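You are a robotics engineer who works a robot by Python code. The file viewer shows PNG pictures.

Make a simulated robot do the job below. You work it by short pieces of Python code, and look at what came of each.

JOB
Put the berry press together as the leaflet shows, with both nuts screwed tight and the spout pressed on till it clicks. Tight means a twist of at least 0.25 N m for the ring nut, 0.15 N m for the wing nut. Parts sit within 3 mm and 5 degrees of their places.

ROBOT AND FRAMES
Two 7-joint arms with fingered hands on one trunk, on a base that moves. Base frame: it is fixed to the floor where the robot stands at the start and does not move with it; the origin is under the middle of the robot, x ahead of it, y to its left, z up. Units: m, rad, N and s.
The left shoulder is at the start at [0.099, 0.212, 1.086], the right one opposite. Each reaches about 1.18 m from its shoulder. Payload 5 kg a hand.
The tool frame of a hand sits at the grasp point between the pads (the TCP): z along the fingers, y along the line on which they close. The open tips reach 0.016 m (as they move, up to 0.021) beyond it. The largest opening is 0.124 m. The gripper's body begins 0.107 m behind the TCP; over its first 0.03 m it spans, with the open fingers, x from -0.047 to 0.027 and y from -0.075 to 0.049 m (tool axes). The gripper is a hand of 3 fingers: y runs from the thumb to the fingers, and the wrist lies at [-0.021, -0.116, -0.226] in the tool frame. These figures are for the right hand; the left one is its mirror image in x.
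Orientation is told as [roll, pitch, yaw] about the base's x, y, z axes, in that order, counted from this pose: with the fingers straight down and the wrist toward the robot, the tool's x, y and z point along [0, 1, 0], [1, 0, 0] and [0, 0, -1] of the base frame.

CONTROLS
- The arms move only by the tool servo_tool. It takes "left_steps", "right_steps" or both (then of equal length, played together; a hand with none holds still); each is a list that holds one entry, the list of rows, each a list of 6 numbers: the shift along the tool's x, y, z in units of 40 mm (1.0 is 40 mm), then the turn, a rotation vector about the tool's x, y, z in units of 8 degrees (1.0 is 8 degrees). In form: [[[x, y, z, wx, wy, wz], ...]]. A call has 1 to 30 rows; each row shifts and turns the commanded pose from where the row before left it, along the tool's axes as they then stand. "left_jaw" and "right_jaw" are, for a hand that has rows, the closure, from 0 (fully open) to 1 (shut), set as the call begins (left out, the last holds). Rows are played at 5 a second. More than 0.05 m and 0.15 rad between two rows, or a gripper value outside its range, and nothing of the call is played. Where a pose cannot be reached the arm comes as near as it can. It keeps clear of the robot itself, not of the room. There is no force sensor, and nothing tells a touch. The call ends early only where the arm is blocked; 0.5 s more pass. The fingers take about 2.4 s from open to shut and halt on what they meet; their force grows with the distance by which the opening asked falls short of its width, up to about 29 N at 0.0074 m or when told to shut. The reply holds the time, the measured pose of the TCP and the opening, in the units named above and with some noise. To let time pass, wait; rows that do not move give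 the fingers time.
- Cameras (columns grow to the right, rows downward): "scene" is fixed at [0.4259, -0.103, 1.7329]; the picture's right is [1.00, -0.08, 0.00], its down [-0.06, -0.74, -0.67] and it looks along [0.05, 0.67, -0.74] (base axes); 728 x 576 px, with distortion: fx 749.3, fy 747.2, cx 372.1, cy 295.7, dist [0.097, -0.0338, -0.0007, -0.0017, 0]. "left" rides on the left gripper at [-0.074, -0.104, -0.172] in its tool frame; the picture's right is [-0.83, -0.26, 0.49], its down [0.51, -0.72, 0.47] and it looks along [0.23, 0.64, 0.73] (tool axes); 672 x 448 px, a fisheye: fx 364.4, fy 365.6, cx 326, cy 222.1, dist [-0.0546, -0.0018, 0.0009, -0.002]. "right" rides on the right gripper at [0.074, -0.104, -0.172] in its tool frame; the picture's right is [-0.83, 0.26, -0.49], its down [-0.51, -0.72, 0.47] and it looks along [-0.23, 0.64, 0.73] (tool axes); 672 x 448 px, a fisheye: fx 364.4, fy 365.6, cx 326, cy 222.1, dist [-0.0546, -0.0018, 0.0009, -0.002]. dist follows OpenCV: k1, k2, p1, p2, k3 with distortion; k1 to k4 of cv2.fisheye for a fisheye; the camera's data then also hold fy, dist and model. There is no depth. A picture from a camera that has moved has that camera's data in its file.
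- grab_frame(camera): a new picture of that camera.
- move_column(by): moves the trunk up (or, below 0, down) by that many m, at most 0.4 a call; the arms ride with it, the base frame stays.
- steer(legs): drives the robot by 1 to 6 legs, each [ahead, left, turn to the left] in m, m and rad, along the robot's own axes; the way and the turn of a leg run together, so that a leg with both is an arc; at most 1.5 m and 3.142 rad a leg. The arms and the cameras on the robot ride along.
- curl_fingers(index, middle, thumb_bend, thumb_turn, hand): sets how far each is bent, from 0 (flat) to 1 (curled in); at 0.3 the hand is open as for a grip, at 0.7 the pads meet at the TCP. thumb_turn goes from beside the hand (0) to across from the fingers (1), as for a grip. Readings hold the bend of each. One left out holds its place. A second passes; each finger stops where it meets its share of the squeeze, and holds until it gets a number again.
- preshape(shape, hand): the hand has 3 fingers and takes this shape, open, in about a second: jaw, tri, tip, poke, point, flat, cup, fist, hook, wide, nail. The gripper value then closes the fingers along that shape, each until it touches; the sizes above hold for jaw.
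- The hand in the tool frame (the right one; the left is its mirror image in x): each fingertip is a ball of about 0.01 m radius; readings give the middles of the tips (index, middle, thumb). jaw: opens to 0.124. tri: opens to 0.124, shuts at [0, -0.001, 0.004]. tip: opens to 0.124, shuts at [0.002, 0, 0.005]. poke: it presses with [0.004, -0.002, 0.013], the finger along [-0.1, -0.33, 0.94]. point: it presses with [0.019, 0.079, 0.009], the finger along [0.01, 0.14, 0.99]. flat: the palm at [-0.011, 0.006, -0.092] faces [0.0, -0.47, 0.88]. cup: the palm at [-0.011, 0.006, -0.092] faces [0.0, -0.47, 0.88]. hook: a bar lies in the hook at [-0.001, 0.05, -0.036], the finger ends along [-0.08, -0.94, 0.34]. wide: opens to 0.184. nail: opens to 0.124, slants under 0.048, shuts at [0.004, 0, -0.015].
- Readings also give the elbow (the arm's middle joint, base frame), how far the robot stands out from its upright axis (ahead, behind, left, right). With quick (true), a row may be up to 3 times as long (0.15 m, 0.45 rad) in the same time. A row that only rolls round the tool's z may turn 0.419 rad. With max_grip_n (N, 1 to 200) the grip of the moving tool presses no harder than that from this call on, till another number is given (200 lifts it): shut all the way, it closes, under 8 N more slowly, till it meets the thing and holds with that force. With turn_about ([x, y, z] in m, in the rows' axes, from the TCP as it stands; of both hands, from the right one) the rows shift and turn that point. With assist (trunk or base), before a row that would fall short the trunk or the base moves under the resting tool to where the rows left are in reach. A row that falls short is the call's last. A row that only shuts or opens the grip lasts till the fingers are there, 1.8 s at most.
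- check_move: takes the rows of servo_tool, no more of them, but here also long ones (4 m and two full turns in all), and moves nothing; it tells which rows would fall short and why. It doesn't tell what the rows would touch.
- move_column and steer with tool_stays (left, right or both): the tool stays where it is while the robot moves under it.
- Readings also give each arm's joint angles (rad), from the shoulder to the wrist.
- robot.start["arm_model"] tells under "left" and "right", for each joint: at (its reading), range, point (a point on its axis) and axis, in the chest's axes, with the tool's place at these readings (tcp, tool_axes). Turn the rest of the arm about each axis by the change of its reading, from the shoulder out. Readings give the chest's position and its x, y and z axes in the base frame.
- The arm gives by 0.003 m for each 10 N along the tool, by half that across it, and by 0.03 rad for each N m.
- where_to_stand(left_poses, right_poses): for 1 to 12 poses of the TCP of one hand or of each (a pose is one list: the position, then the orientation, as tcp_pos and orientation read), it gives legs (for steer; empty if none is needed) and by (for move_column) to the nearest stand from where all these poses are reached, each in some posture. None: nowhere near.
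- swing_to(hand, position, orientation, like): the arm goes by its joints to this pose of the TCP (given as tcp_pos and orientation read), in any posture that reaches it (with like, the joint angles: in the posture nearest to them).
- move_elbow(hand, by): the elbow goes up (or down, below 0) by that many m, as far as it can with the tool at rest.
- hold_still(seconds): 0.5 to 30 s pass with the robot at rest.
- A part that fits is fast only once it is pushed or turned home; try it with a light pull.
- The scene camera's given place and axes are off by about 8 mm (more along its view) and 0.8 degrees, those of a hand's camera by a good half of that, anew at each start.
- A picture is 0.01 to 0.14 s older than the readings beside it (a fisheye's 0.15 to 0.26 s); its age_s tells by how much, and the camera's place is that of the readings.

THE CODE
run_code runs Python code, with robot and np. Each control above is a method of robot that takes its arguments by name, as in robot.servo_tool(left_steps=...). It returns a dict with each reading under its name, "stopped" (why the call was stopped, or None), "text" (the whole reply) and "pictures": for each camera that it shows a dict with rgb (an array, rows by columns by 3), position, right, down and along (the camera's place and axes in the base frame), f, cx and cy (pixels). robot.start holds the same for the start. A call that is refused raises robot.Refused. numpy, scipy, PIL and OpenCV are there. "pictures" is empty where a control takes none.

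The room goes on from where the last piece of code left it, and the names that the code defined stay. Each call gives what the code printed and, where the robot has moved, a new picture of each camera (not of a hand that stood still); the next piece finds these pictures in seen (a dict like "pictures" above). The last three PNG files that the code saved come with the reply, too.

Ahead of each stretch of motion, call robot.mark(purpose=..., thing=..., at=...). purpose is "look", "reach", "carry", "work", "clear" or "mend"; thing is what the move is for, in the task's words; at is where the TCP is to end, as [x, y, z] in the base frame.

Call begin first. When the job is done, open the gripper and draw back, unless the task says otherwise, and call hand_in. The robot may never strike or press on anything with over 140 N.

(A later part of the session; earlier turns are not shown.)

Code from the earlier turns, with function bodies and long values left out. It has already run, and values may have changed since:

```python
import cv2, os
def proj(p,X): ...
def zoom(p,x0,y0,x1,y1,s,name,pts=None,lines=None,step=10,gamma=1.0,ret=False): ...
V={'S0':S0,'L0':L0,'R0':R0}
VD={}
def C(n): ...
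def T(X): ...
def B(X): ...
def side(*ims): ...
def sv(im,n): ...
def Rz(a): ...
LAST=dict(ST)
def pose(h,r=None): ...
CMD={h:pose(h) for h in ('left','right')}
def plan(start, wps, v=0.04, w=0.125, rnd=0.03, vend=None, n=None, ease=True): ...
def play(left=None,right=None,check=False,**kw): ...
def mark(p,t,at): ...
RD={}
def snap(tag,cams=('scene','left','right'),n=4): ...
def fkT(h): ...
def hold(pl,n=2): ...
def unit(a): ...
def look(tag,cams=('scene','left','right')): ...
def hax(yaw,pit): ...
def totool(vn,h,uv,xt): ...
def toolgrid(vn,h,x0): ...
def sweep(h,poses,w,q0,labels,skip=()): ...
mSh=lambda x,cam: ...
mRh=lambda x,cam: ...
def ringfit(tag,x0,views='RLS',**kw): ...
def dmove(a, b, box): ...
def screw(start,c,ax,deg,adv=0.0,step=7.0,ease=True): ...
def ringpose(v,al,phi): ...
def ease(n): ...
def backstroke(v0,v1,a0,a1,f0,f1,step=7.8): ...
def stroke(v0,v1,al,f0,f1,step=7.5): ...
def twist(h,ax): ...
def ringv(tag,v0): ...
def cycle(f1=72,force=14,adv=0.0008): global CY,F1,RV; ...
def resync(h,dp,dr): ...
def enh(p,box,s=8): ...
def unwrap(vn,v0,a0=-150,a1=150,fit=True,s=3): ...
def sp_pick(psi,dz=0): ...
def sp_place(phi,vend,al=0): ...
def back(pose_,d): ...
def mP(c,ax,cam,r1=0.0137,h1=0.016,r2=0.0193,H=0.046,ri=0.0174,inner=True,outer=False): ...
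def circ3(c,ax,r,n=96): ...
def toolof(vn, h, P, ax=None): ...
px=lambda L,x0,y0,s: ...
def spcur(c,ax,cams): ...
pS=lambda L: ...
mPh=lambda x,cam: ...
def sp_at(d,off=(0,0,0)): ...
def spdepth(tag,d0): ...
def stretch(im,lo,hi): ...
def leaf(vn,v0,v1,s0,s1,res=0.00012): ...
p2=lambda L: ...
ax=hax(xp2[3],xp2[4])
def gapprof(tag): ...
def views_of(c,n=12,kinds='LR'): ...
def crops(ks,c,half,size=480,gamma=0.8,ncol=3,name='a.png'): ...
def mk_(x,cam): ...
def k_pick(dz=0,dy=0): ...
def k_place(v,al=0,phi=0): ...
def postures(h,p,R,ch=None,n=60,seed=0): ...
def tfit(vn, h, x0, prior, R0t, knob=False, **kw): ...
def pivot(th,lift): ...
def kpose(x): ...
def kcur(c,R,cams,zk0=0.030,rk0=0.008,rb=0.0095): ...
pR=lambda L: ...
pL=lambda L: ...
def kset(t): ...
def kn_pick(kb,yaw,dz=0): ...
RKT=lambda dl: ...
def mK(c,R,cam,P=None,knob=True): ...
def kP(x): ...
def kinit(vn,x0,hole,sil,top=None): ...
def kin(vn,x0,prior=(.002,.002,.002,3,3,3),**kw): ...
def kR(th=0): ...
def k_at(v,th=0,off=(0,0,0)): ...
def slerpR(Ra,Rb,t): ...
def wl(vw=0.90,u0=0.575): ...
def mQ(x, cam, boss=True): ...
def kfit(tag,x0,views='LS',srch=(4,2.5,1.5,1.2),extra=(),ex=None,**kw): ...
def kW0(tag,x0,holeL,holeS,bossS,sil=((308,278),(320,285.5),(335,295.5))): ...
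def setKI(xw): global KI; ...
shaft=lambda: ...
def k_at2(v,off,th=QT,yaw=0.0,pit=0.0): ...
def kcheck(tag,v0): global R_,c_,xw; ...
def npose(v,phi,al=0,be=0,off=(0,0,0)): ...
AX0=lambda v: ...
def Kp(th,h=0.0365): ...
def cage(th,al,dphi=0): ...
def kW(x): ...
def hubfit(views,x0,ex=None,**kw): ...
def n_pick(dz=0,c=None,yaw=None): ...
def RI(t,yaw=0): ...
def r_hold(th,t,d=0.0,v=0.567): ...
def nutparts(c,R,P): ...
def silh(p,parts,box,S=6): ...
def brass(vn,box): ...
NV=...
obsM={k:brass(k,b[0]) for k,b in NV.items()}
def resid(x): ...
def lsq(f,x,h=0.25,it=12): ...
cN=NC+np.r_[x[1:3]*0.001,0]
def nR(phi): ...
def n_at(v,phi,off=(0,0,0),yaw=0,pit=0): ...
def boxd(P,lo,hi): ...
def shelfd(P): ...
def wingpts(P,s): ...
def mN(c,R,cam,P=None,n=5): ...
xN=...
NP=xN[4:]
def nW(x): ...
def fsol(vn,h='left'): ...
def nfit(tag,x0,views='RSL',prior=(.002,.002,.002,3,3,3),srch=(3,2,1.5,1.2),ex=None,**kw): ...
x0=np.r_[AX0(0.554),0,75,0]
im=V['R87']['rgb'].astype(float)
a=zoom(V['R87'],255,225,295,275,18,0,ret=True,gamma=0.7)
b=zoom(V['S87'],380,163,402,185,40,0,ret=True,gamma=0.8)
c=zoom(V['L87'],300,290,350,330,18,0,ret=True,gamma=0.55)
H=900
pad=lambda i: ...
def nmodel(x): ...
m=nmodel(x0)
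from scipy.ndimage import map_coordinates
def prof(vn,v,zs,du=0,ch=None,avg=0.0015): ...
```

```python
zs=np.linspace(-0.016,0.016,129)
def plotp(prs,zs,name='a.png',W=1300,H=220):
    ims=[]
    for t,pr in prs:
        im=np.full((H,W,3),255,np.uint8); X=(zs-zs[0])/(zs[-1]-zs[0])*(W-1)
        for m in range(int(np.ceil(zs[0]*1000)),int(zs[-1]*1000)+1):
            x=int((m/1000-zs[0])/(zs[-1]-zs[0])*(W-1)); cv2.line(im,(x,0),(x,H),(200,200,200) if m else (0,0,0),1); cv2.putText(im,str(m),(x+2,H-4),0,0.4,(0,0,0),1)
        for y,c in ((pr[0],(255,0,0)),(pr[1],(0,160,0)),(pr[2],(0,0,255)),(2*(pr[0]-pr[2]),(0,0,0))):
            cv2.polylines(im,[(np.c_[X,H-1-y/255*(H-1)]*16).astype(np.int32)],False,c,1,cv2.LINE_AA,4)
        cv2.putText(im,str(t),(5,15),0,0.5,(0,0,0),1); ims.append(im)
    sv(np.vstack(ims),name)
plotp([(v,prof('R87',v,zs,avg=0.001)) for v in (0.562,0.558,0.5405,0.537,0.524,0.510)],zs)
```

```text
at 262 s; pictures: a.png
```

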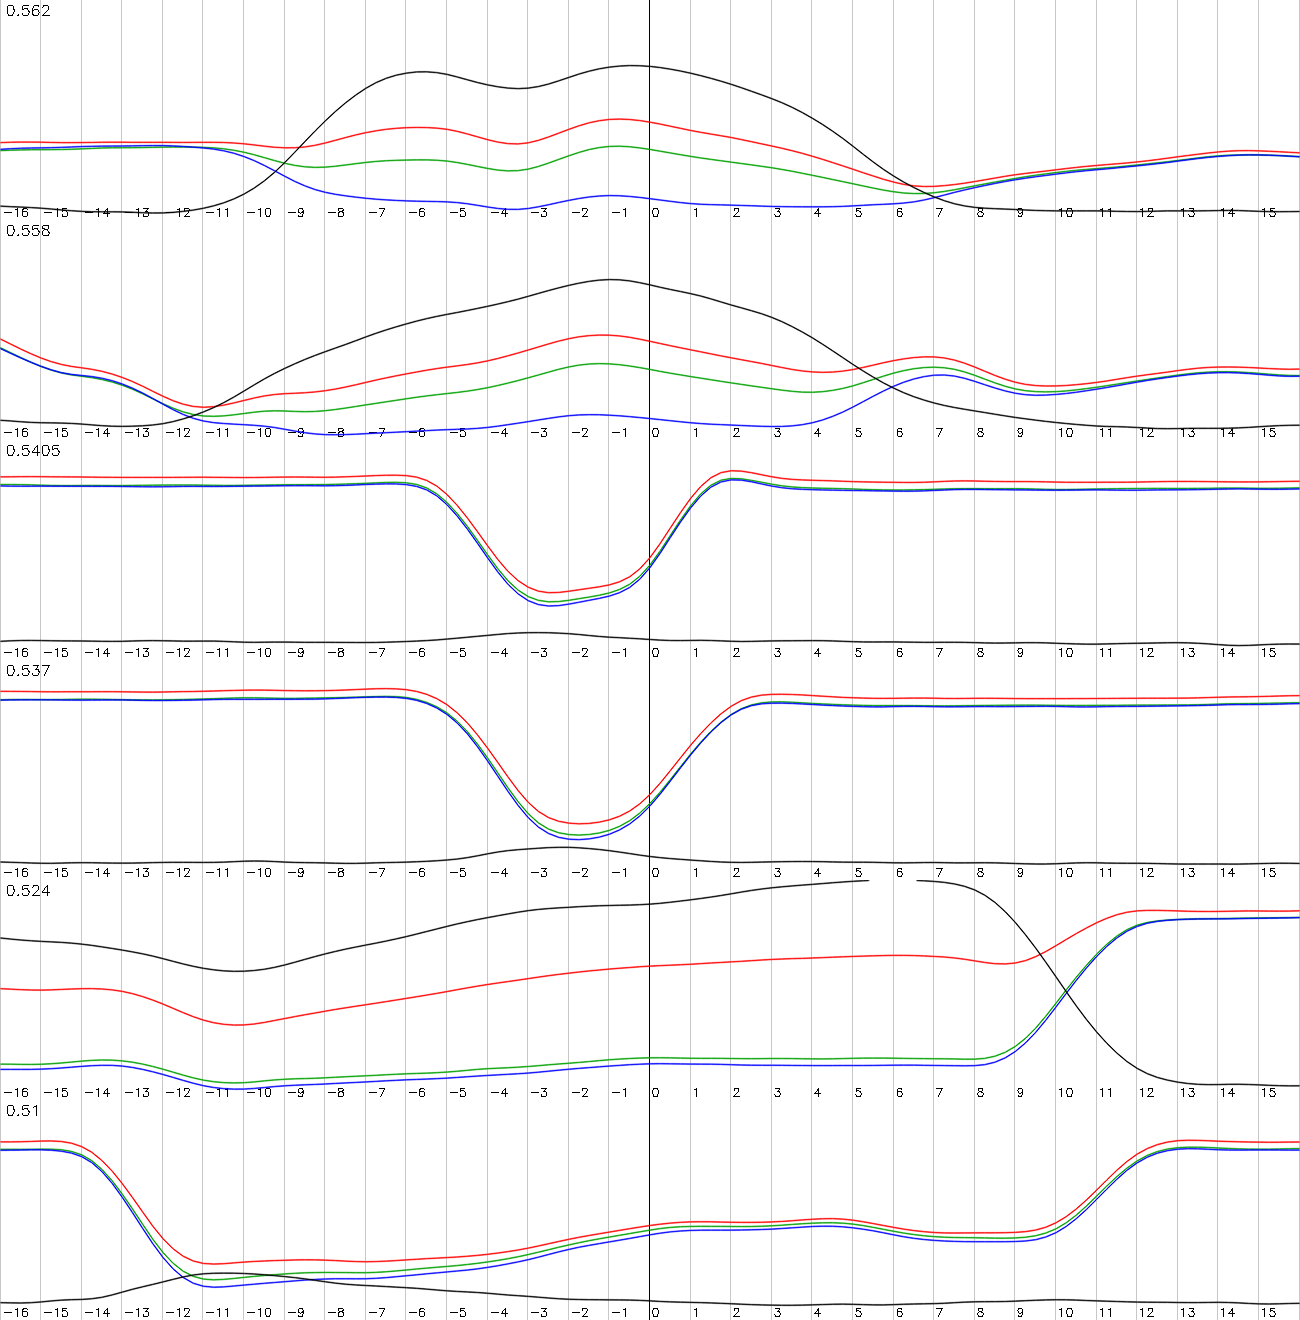

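```python
ks=[k for k in V if k[0]=='L' and k[1:].isdigit() and int(k[1:])>=83]; print(ks,[k for k in V if k[1:].isdigit() and int(k[1:])>=83])
ims=[]
for k in ks[-4:]:
    im=zoom(V[k],295,285,359,349,10,0,ret=True,gamma=0.6); cv2.putText(im,k,(560,630),0,0.7,(255,255,0),2); ims.append(im); print(k,RD[k]['left_fingertips'],RD[k].get('time'))
while len(ims)<4: ims.append(np.zeros_like(ims[0]))
sv(np.vstack([side(*ims[:2]),side(*ims[2:])]),'a.png')
```

```text
['L83', 'L84', 'L85', 'L86', 'L87'] ['L83', 'S83', 'L84', 'L85', 'S85', 'L86', 'S86', 'S87', 'L87', 'R87']
L84 [[-0.0087, 0.0103, 0.0045], [0.0162, 0.0116, 0.0049], [-0.0001, -0.0152, 0.004]] None
L85 [[-0.0087, 0.0103, 0.0045], [0.0162, 0.0116, 0.0049], [-0.0001, -0.0152, 0.004]] None
L86 [[-0.0095, 0.0084, 0.0046], [0.0162, 0.0116, 0.0049], [-0.0001, -0.0152, 0.004]] None
L87 [[-0.0095, 0.0084, 0.0046], [0.0162, 0.0116, 0.0049], [-0.0001, -0.0152, 0.004]] None
at 262 s; pictures: a.png
```

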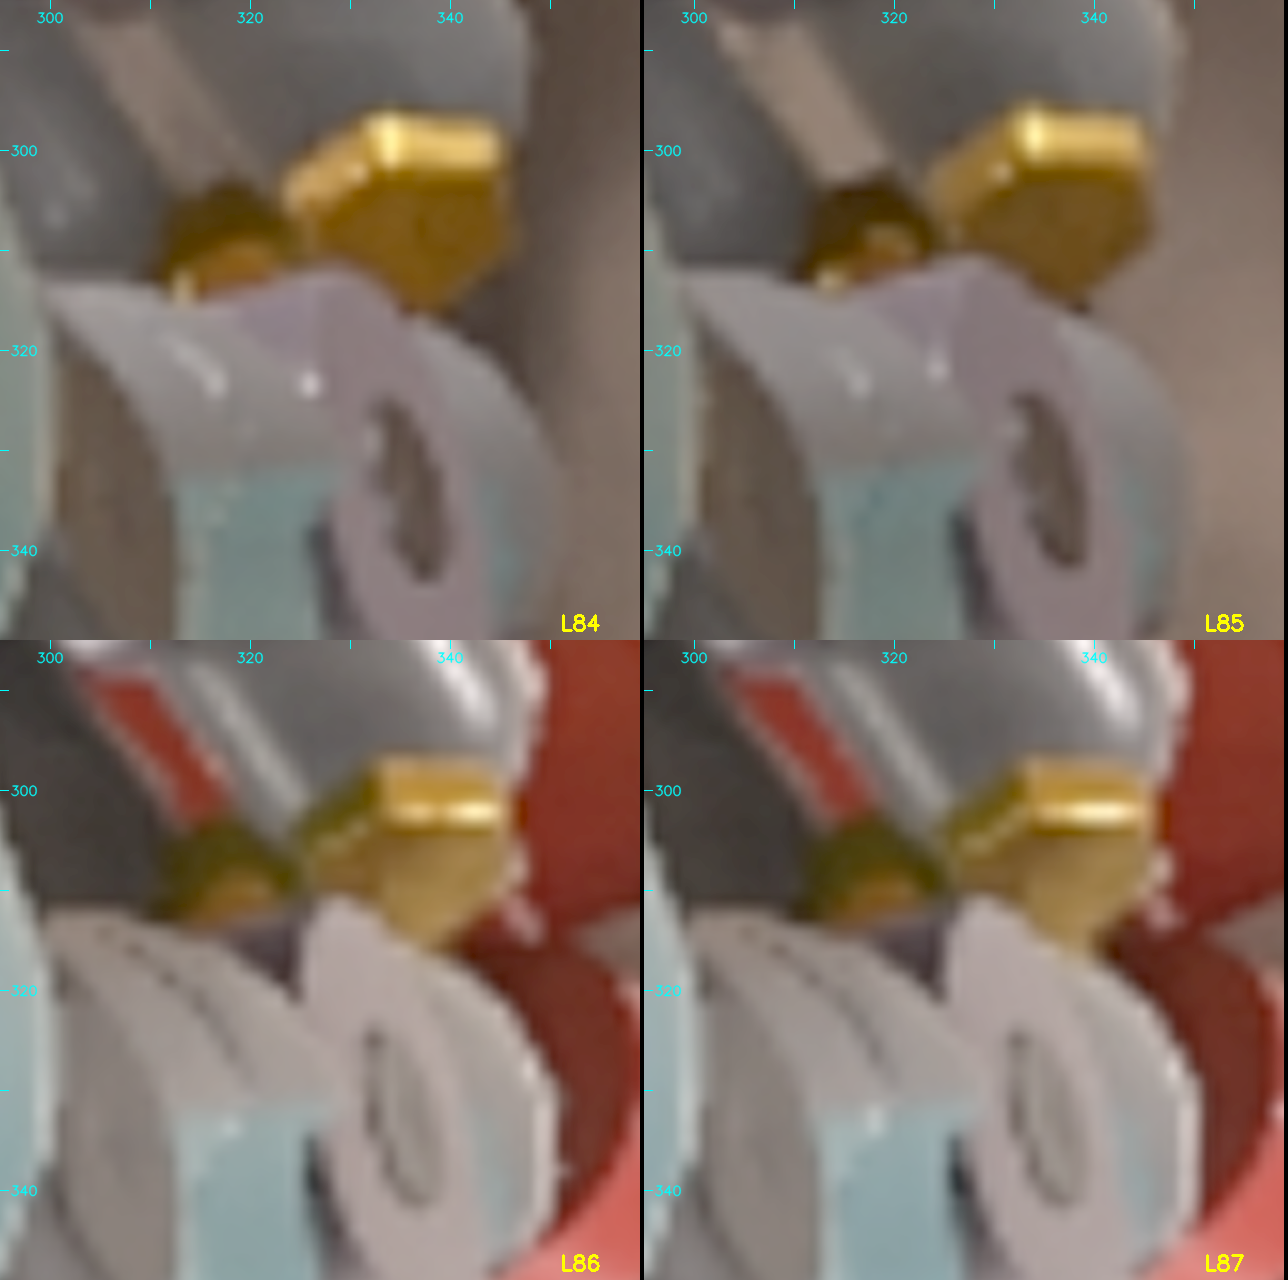

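```python
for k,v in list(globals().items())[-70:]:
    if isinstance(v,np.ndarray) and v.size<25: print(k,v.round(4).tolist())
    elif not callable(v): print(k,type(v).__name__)
print(pose('left',RD['L83'])[0],pose('left',RD['L84'])[0],pose('left',RD['L85'])[0])
```

```text
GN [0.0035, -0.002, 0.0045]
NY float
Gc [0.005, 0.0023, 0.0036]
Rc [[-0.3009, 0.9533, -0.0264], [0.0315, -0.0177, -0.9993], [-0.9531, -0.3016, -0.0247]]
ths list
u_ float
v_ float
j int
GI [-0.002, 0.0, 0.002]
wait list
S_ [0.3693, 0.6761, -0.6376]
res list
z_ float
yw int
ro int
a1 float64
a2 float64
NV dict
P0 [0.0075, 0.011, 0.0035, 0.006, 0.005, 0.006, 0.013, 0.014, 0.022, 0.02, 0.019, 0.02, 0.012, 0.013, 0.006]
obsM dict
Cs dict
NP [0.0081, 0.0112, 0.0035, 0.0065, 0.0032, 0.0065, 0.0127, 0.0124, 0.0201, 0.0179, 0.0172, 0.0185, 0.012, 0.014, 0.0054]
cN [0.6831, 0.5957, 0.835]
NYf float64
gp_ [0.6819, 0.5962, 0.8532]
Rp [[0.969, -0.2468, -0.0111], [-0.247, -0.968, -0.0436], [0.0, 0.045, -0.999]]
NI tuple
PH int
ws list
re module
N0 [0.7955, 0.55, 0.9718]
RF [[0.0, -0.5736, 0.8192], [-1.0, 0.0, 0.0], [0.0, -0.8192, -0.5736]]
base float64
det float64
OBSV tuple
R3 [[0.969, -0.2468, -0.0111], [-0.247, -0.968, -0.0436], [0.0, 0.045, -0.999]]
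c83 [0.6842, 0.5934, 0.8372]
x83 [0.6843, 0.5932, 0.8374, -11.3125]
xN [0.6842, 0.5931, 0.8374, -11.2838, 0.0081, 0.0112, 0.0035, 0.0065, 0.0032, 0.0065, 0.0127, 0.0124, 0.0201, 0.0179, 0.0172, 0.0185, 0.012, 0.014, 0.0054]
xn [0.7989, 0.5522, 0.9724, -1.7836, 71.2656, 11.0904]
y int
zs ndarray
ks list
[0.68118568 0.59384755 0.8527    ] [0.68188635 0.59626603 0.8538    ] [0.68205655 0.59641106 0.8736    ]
at 262 s; pictures: none, as the robot has not moved
```

```python
print(list(NV.keys()), list(obsM.keys()))
vs=views_of(cN+[0,0,0.01]) if False else None
cand=[]
for k in V:
    try:
        p=C(k); c=T(p['position']); d=np.linalg.norm(c-cN); uv=proj(p,B(cN+[0,0,0.01]))[0]; H_,W_=p['rgb'].shape[:2]
        if 10<uv[0]<W_-10 and 10<uv[1]<H_-10 and k[0] in 'LR' and (B(cN)-p['position'])@p['along']>0: cand.append((d,k,(c-cN).round(2)))
    except Exception as e: pass
cand.sort(key=lambda t:t[0]); 
for c in cand[:24]: print(round(c[0],3),c[1],c[2])
crops([c[1] for c in cand[:12]],cN+[0,0,0.01],0.028,size=480,ncol=4,gamma=0.7)
```

```text
['L82', 'R24', 'S64', 'R8', 'L72'] ['L82', 'R24', 'S64', 'R8', 'L72']
0.225 L84 [-0.05  0.12  0.18]
0.225 L83 [-0.05  0.12  0.19]
0.243 L85 [-0.05  0.12  0.21]
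0.265 R87 [-0.18 -0.14  0.13]
0.272 L79 [-0.03  0.13  0.24]
0.272 L81 [-0.03  0.13  0.24]
0.272 L80a [-0.03  0.13  0.24]
0.272 L80 [-0.03  0.13  0.24]
0.275 L78 [-0.04  0.13  0.24]
0.283 L77 [-0.02  0.14  0.25]
0.284 L82 [-0.05  0.11  0.26]
0.286 L76 [-0.03  0.13  0.25]
0.287 L75 [-0.03  0.14  0.25]
0.287 L74 [-0.04  0.14  0.25]
0.29 L73 [-0.03  0.14  0.25]
0.3 L72 [-0.03  0.17  0.25]
0.3 L71 [-0.05  0.18  0.24]
0.333 L86 [0.16 0.14 0.26]
0.333 L87 [0.16 0.14 0.26]
0.336 R24 [-0.16 -0.19  0.23]
0.336 R25 [-0.16 -0.19  0.23]
0.339 L12 [-0.16 -0.12  0.28]
0.34 R9 [-0.12 -0.22  0.23]
0.345 R18 [-0.19 -0.21  0.2 ]
L84 origin [276. 267.] scale 5
L83 origin [278. 271.] scale 5
L85 origin [293. 278.] scale 5
R87 origin [88. 50.] scale 6
L79 origin [104. 309.] scale 6
L81 origin [104. 309.] scale 6
L80a origin [104. 309.] scale 6
L80 origin [104. 309.] scale 6
L78 origin [103. 313.] scale 6
L77 origin [100. 304.] scale 6
L82 origin [327. 303.] scale 6
L76 origin [102. 302.] scale 6
at 262 s; pictures: a.png
```

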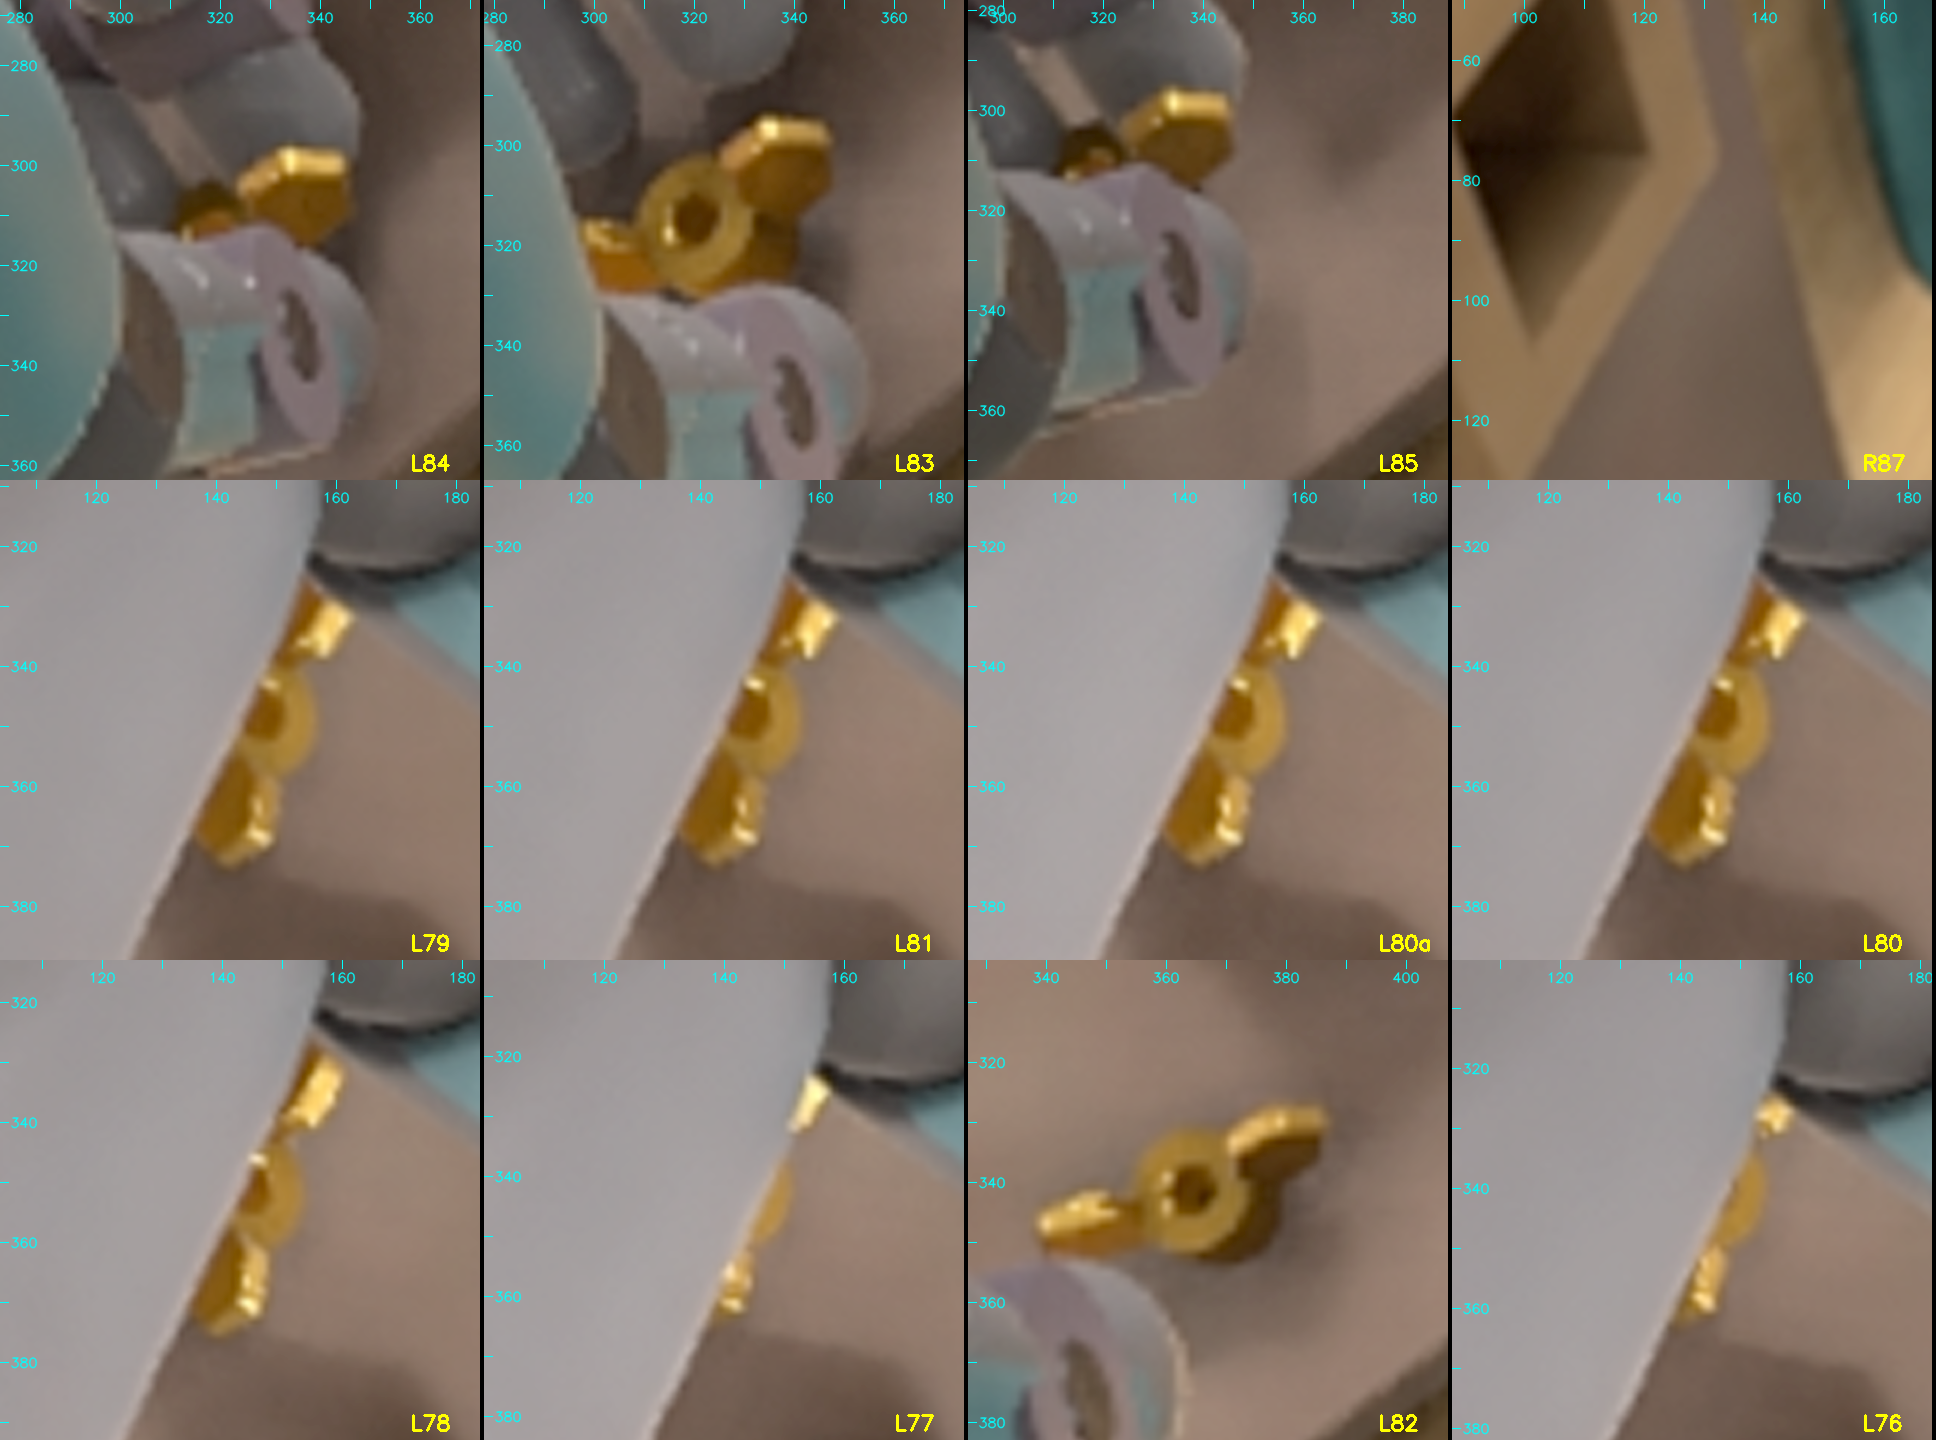

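```python
def rect(vn,c,R,y=0,half=0.026,h0=-0.004,h1=0.028,s=14000,gamma=0.7):
    xs=np.arange(-half,half,1/s); hs=np.arange(h1,h0,-1/s); X,Hh=np.meshgrid(xs,hs)
    cam=T(C(vn)['position']); sg=np.sign((R.T@(cam-c))[1])
    P=c+np.c_[X.ravel(),np.full(X.size,sg*y),Hh.ravel()]@R.T; uv=proj(C(vn),B(P)).astype(np.float32)
    im=cv2.remap(V[vn]['rgb'].astype(np.uint8),uv[:,0].reshape(X.shape),uv[:,1].reshape(X.shape),cv2.INTER_CUBIC)
    im=(255*(im/255.)**gamma).astype(np.uint8)
    for m in range(-25,26,5):
        x=int((m/1000+half)*s); cv2.line(im,(x,0),(x,8),(0,255,255),1); cv2.putText(im,str(m),(x-8,22),0,0.4,(0,255,255),1)
    for m in range(0,26,5):
        y_=int((h1-m/1000)*s); cv2.line(im,(0,y_),(8,y_),(0,255,255),1); cv2.putText(im,str(m),(10,y_+4),0,0.4,(0,255,255),1)
    poly=np.array(NP[3:]).reshape(-1,2)
    for s_ in (1,-1): cv2.polylines(im,[np.c_[(s_*poly[:,0]+half)*s,(h1-poly[:,1])*s].astype(np.int32)],True,(0,255,0),1)
    cv2.putText(im,vn,(5,im.shape[0]-8),0,0.6,(255,255,0),2); return im
Rn=Rz(-11.3)
ims=[rect('L83',xN[:3],Rn,0.0017)]+[rect(k,cN,Rn,0.0017) for k in ('L82','R24','R25','L79','L72','R8','R9')]
sv(np.vstack([side(*ims[i:i+2]) for i in range(0,8,2)]),'a.png')
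```

```text
at 262 s; pictures: a.png
```

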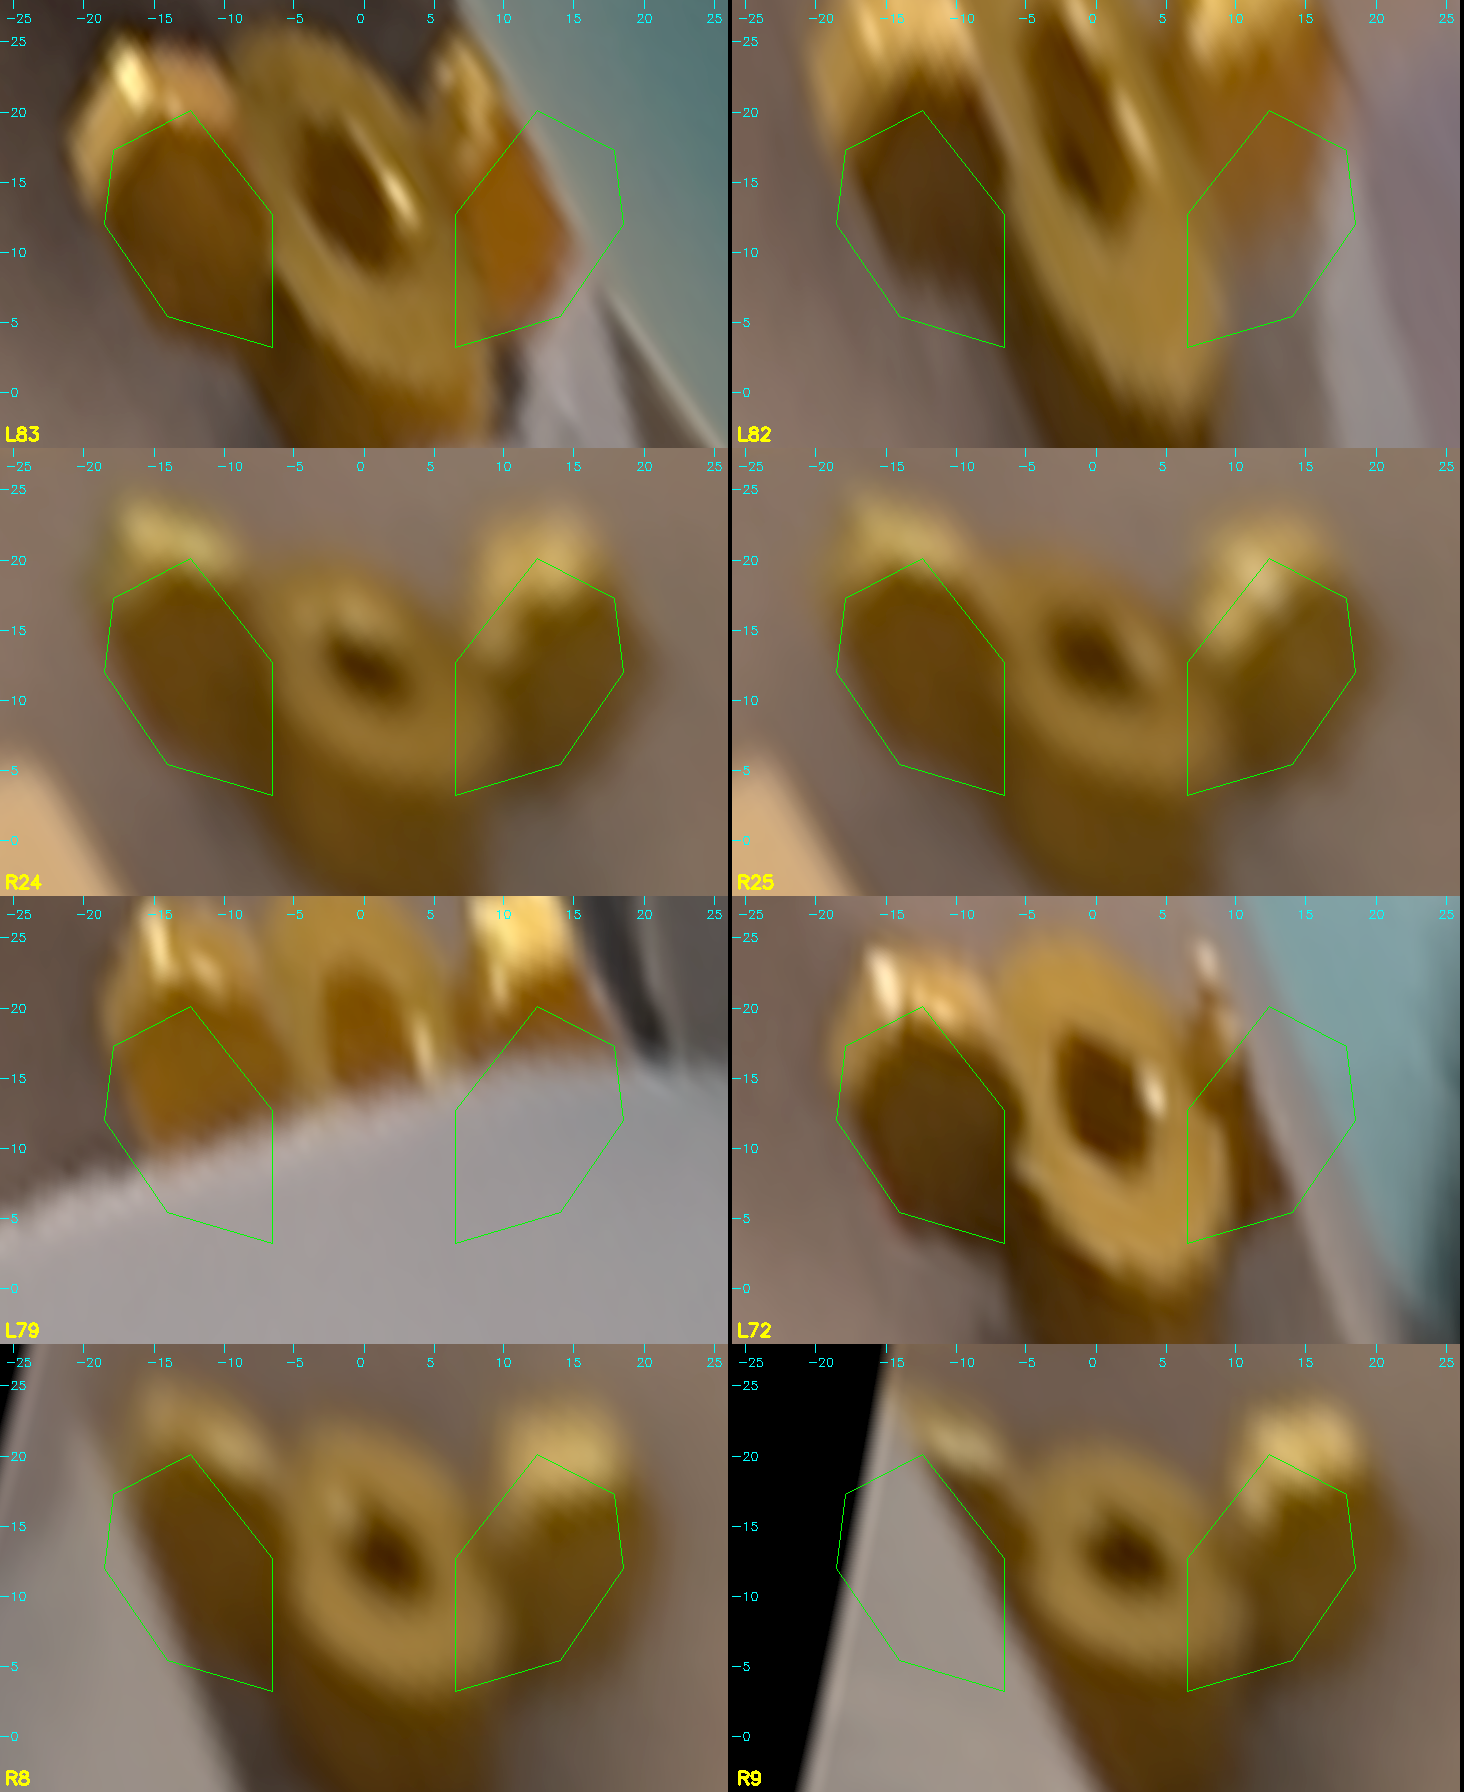

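```python
NP=np.r_[0.0078,0.0112,0.0035, 0.0065,0.0025, 0.0065,0.014, 0.010,0.0185, 0.0152,0.0203, 0.0189,0.0128, 0.014,0.0042]
OFF=np.array([-0.2,0,1.0])
tg=n_at(0.549,75,OFF)
mark('carry','wing nut',tg[0])
play(left=hold(plan(CMD['left'],[tg],v=0.004),2))
look('88')
crops(['R88','S88','L88'],AX0(0.546),0.02,size=640,name='a.png',gamma=0.7)
plotp([(v,prof('R88',v,zs,avg=0.001)) for v in (0.555,0.551,0.5405,0.537,0.510)],zs,'b.png')
print(LAST['left_fingertips'])
```

```text
left t= 263.6 p [0.7986 0.5628 0.9727] rpy [-81.47  75.11   8.51] w 0.0037 q [ 1.36  1.   -0.93  1.31  2.1  -1.24  1.49] elb [0.31 0.84 1.11]
   err mm [-0.3 -1.  -0.9] deg [-0.31  0.07  0.11]
L88 pts 21 edges 282 shift(table) mm [-1.3 -3.8  1.7] rot mrad [ 5.7 -4.1 -3.4] med 0.47
R88 pts 3 edges 139 shift(table) mm [-1.  -1.4 -1.4] rot mrad [3.4 2.3 0.6] med 0.3
R88 origin [248. 231.] scale 13
S88 origin [379. 163.] scale 26
L88 origin [298. 287.] scale 10
[[-0.0095, 0.0084, 0.0046], [0.0162, 0.0116, 0.0049], [-0.0001, -0.0152, 0.004]]
at 264 s; pictures: scene, left, a.png, b.png
```

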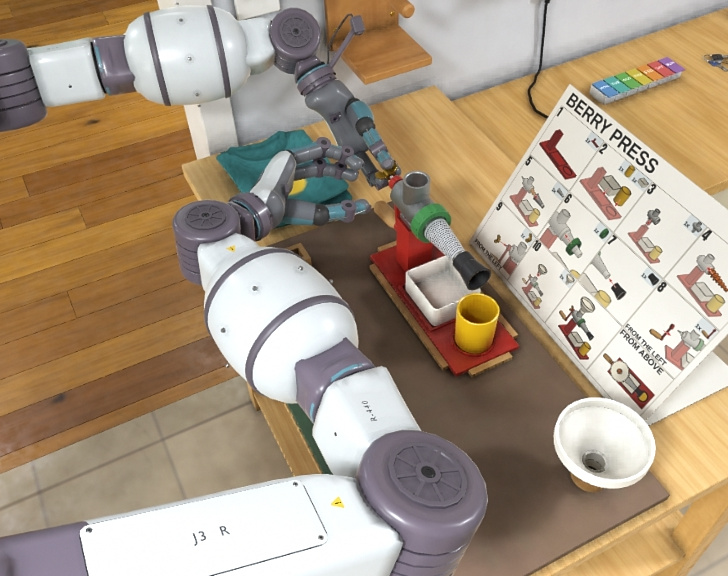

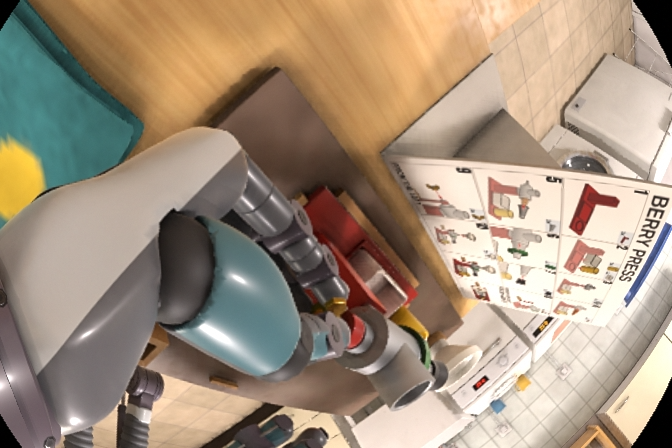

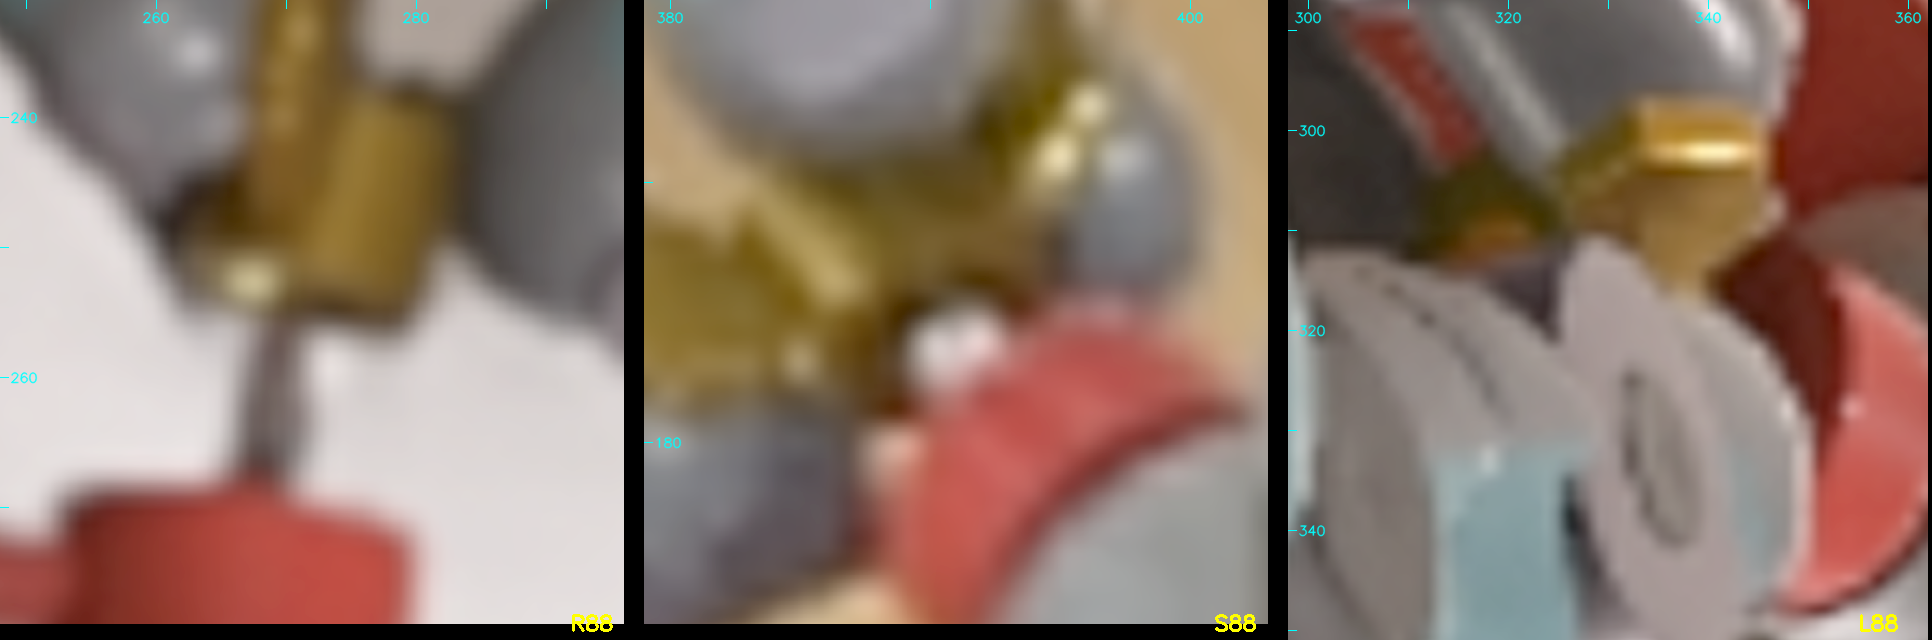

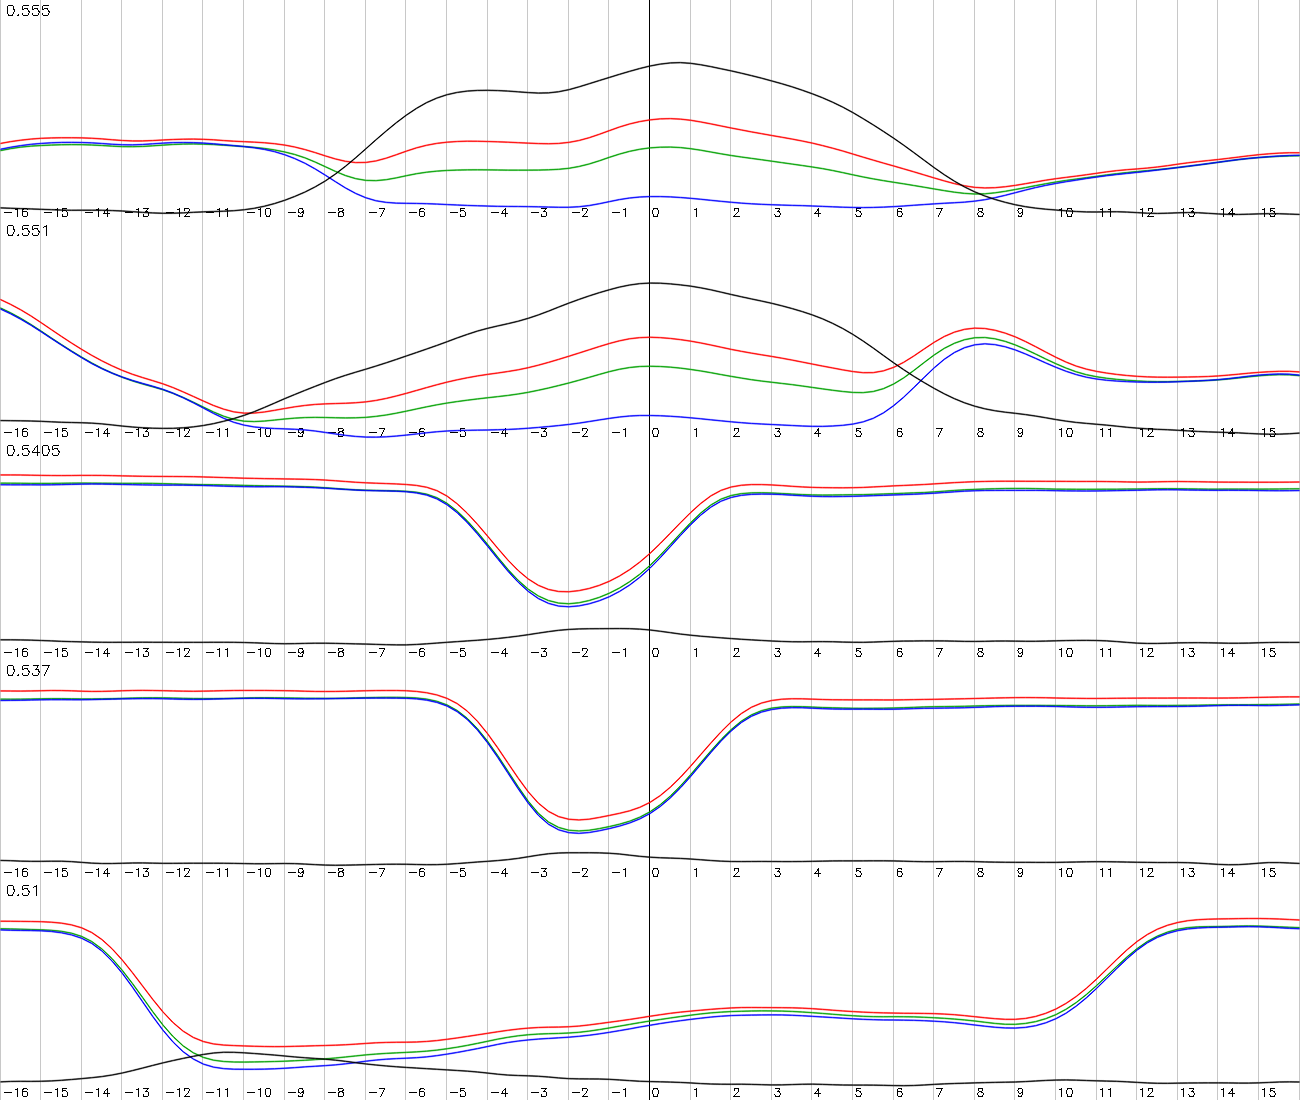

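```python
tg=n_at(0.545,75,OFF)
mark('carry','wing nut',tg[0])
play(left=hold(plan(CMD['left'],[tg],v=0.002),2))
def rl(tag,prev='88'):
    # side view from the resting right hand: same camera as before
    snap(tag); VD['R'+tag]=np.zeros(6)
    for k in ('position','right','down','along'): V['R'+tag][k]=V['R'+prev][k]
    VD['R'+tag]=VD['R'+prev].copy()
def cmpv(tags,box=(248,215,296,275),s=10,name='a.png',extra=True):
    ims=[]
    for t in tags:
        im=zoom(V['R'+t],*box,s,0,ret=True,gamma=0.7); cv2.putText(im,t,(5,im.shape[0]-8),0,0.7,(255,255,0),2); ims.append(im)
    sv(side(*ims),name)
rl('89'); cmpv(['88','89'],s=14)
sv(side(*[zoom(V[k],295,285,359,349,9,0,ret=True,gamma=0.6) for k in ('L88','L89')],zoom(V['S89'],375,160,407,192,18,0,ret=True,gamma=0.8)),'b.png')
print(LAST['left_fingertips'],(fkT('left')[0]-CMD['left'][0])*1000)
```

```text
left t= 264.9 p [0.7985 0.5599 0.9728] rpy [-81.59  75.11   8.51] w 0.0037 q [ 1.36  0.99 -0.93  1.31  2.1  -1.24  1.49] elb [0.31 0.84 1.11]
   err mm [-0.4  0.2 -0.8] deg [-0.34  0.06  0.22]
[[-0.0095, 0.0084, 0.0046], [0.0162, 0.0116, 0.0049], [-0.0001, -0.0152, 0.004]] [-0.36441768 -1.16995372 -1.57289767]
at 265 s; pictures: scene, left, a.png, b.png
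```

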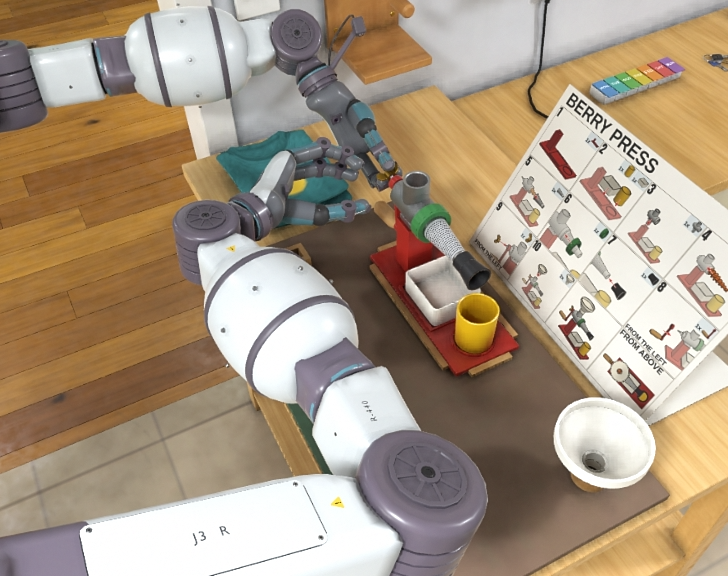

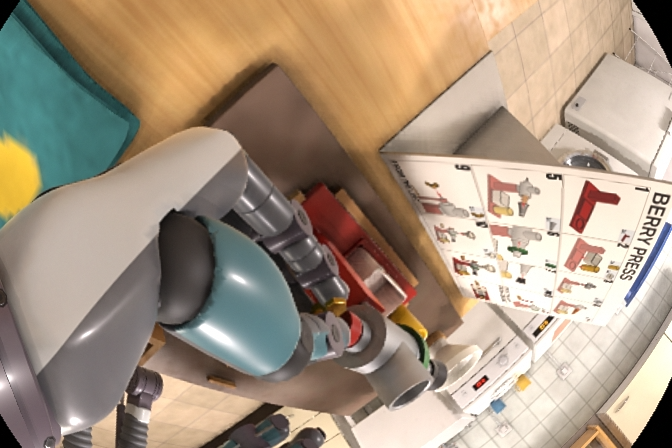

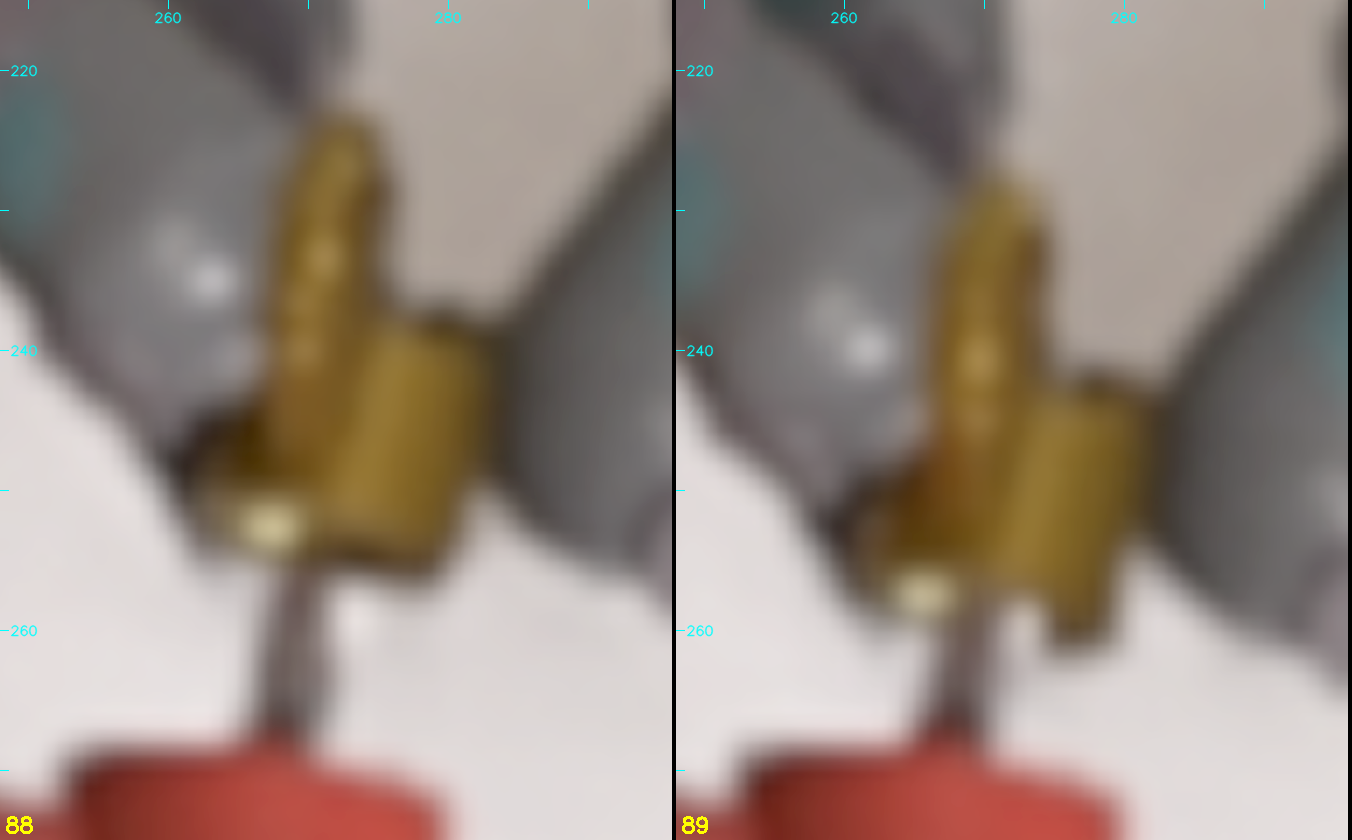

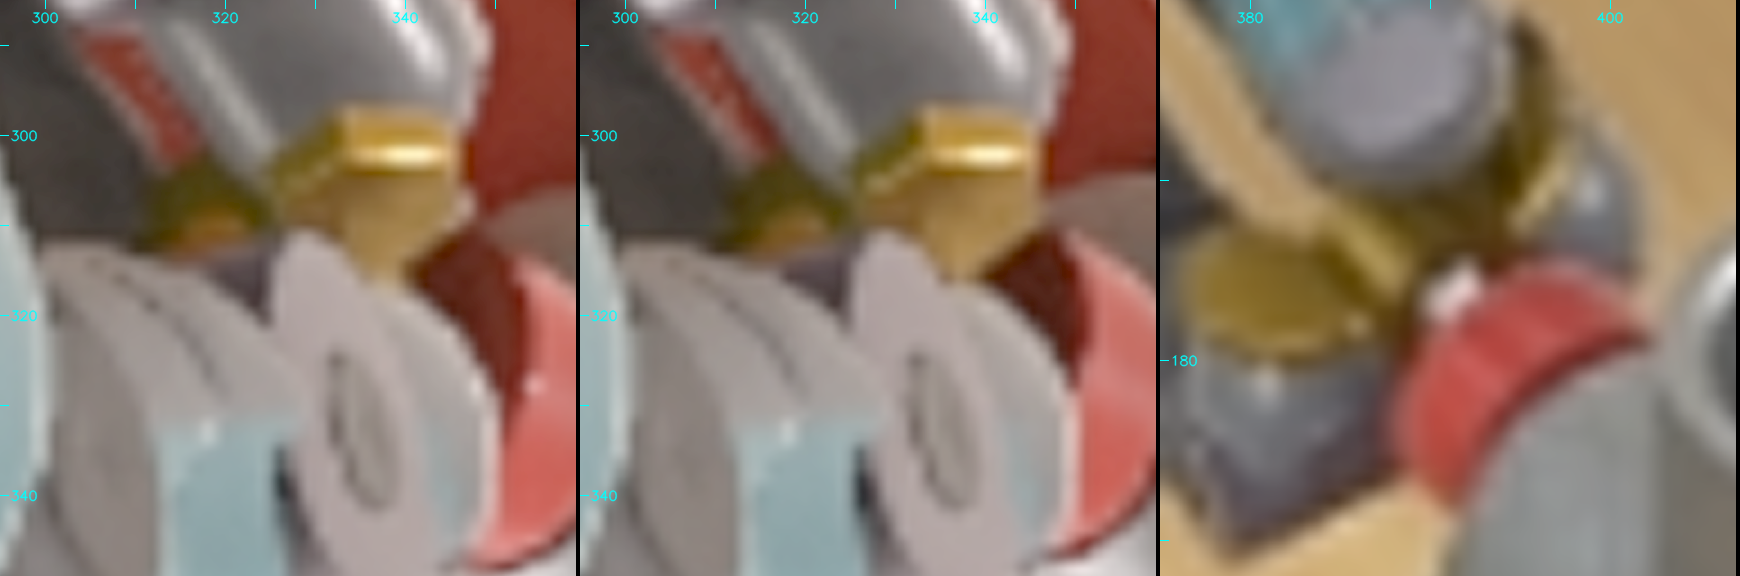

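```python
tg=n_at(0.5415,75,OFF)
mark('carry','wing nut',tg[0])
play(left=hold(plan(CMD['left'],[tg],v=0.002),2))
rl('90'); cmpv(['89','90'],box=(248,220,296,280),s=14)
sv(side(*[zoom(V[k],295,285,359,349,9,0,ret=True,gamma=0.6) for k in ('L89','L90')],zoom(V['S90'],375,160,407,192,18,0,ret=True,gamma=0.8)),'b.png')
print(LAST['left_fingertips'],(fkT('left')[0]-CMD['left'][0])*1000)
```

```text
left t= 266.2 p [0.799  0.5553 0.9733] rpy [-81.59  75.11   8.51] w 0.0037 q [ 1.36  0.99 -0.93  1.32  2.1  -1.23  1.5 ] elb [0.31 0.84 1.1 ]
   err mm [ 0.2 -0.9 -0.3] deg [-0.34  0.06  0.22]
[[-0.0095, 0.0084, 0.0046], [0.0162, 0.0116, 0.0049], [-0.0001, -0.0152, 0.004]] [-0.91770888 -1.25212096 -1.94298525]
at 266 s; pictures: scene, left, a.png, b.png
```

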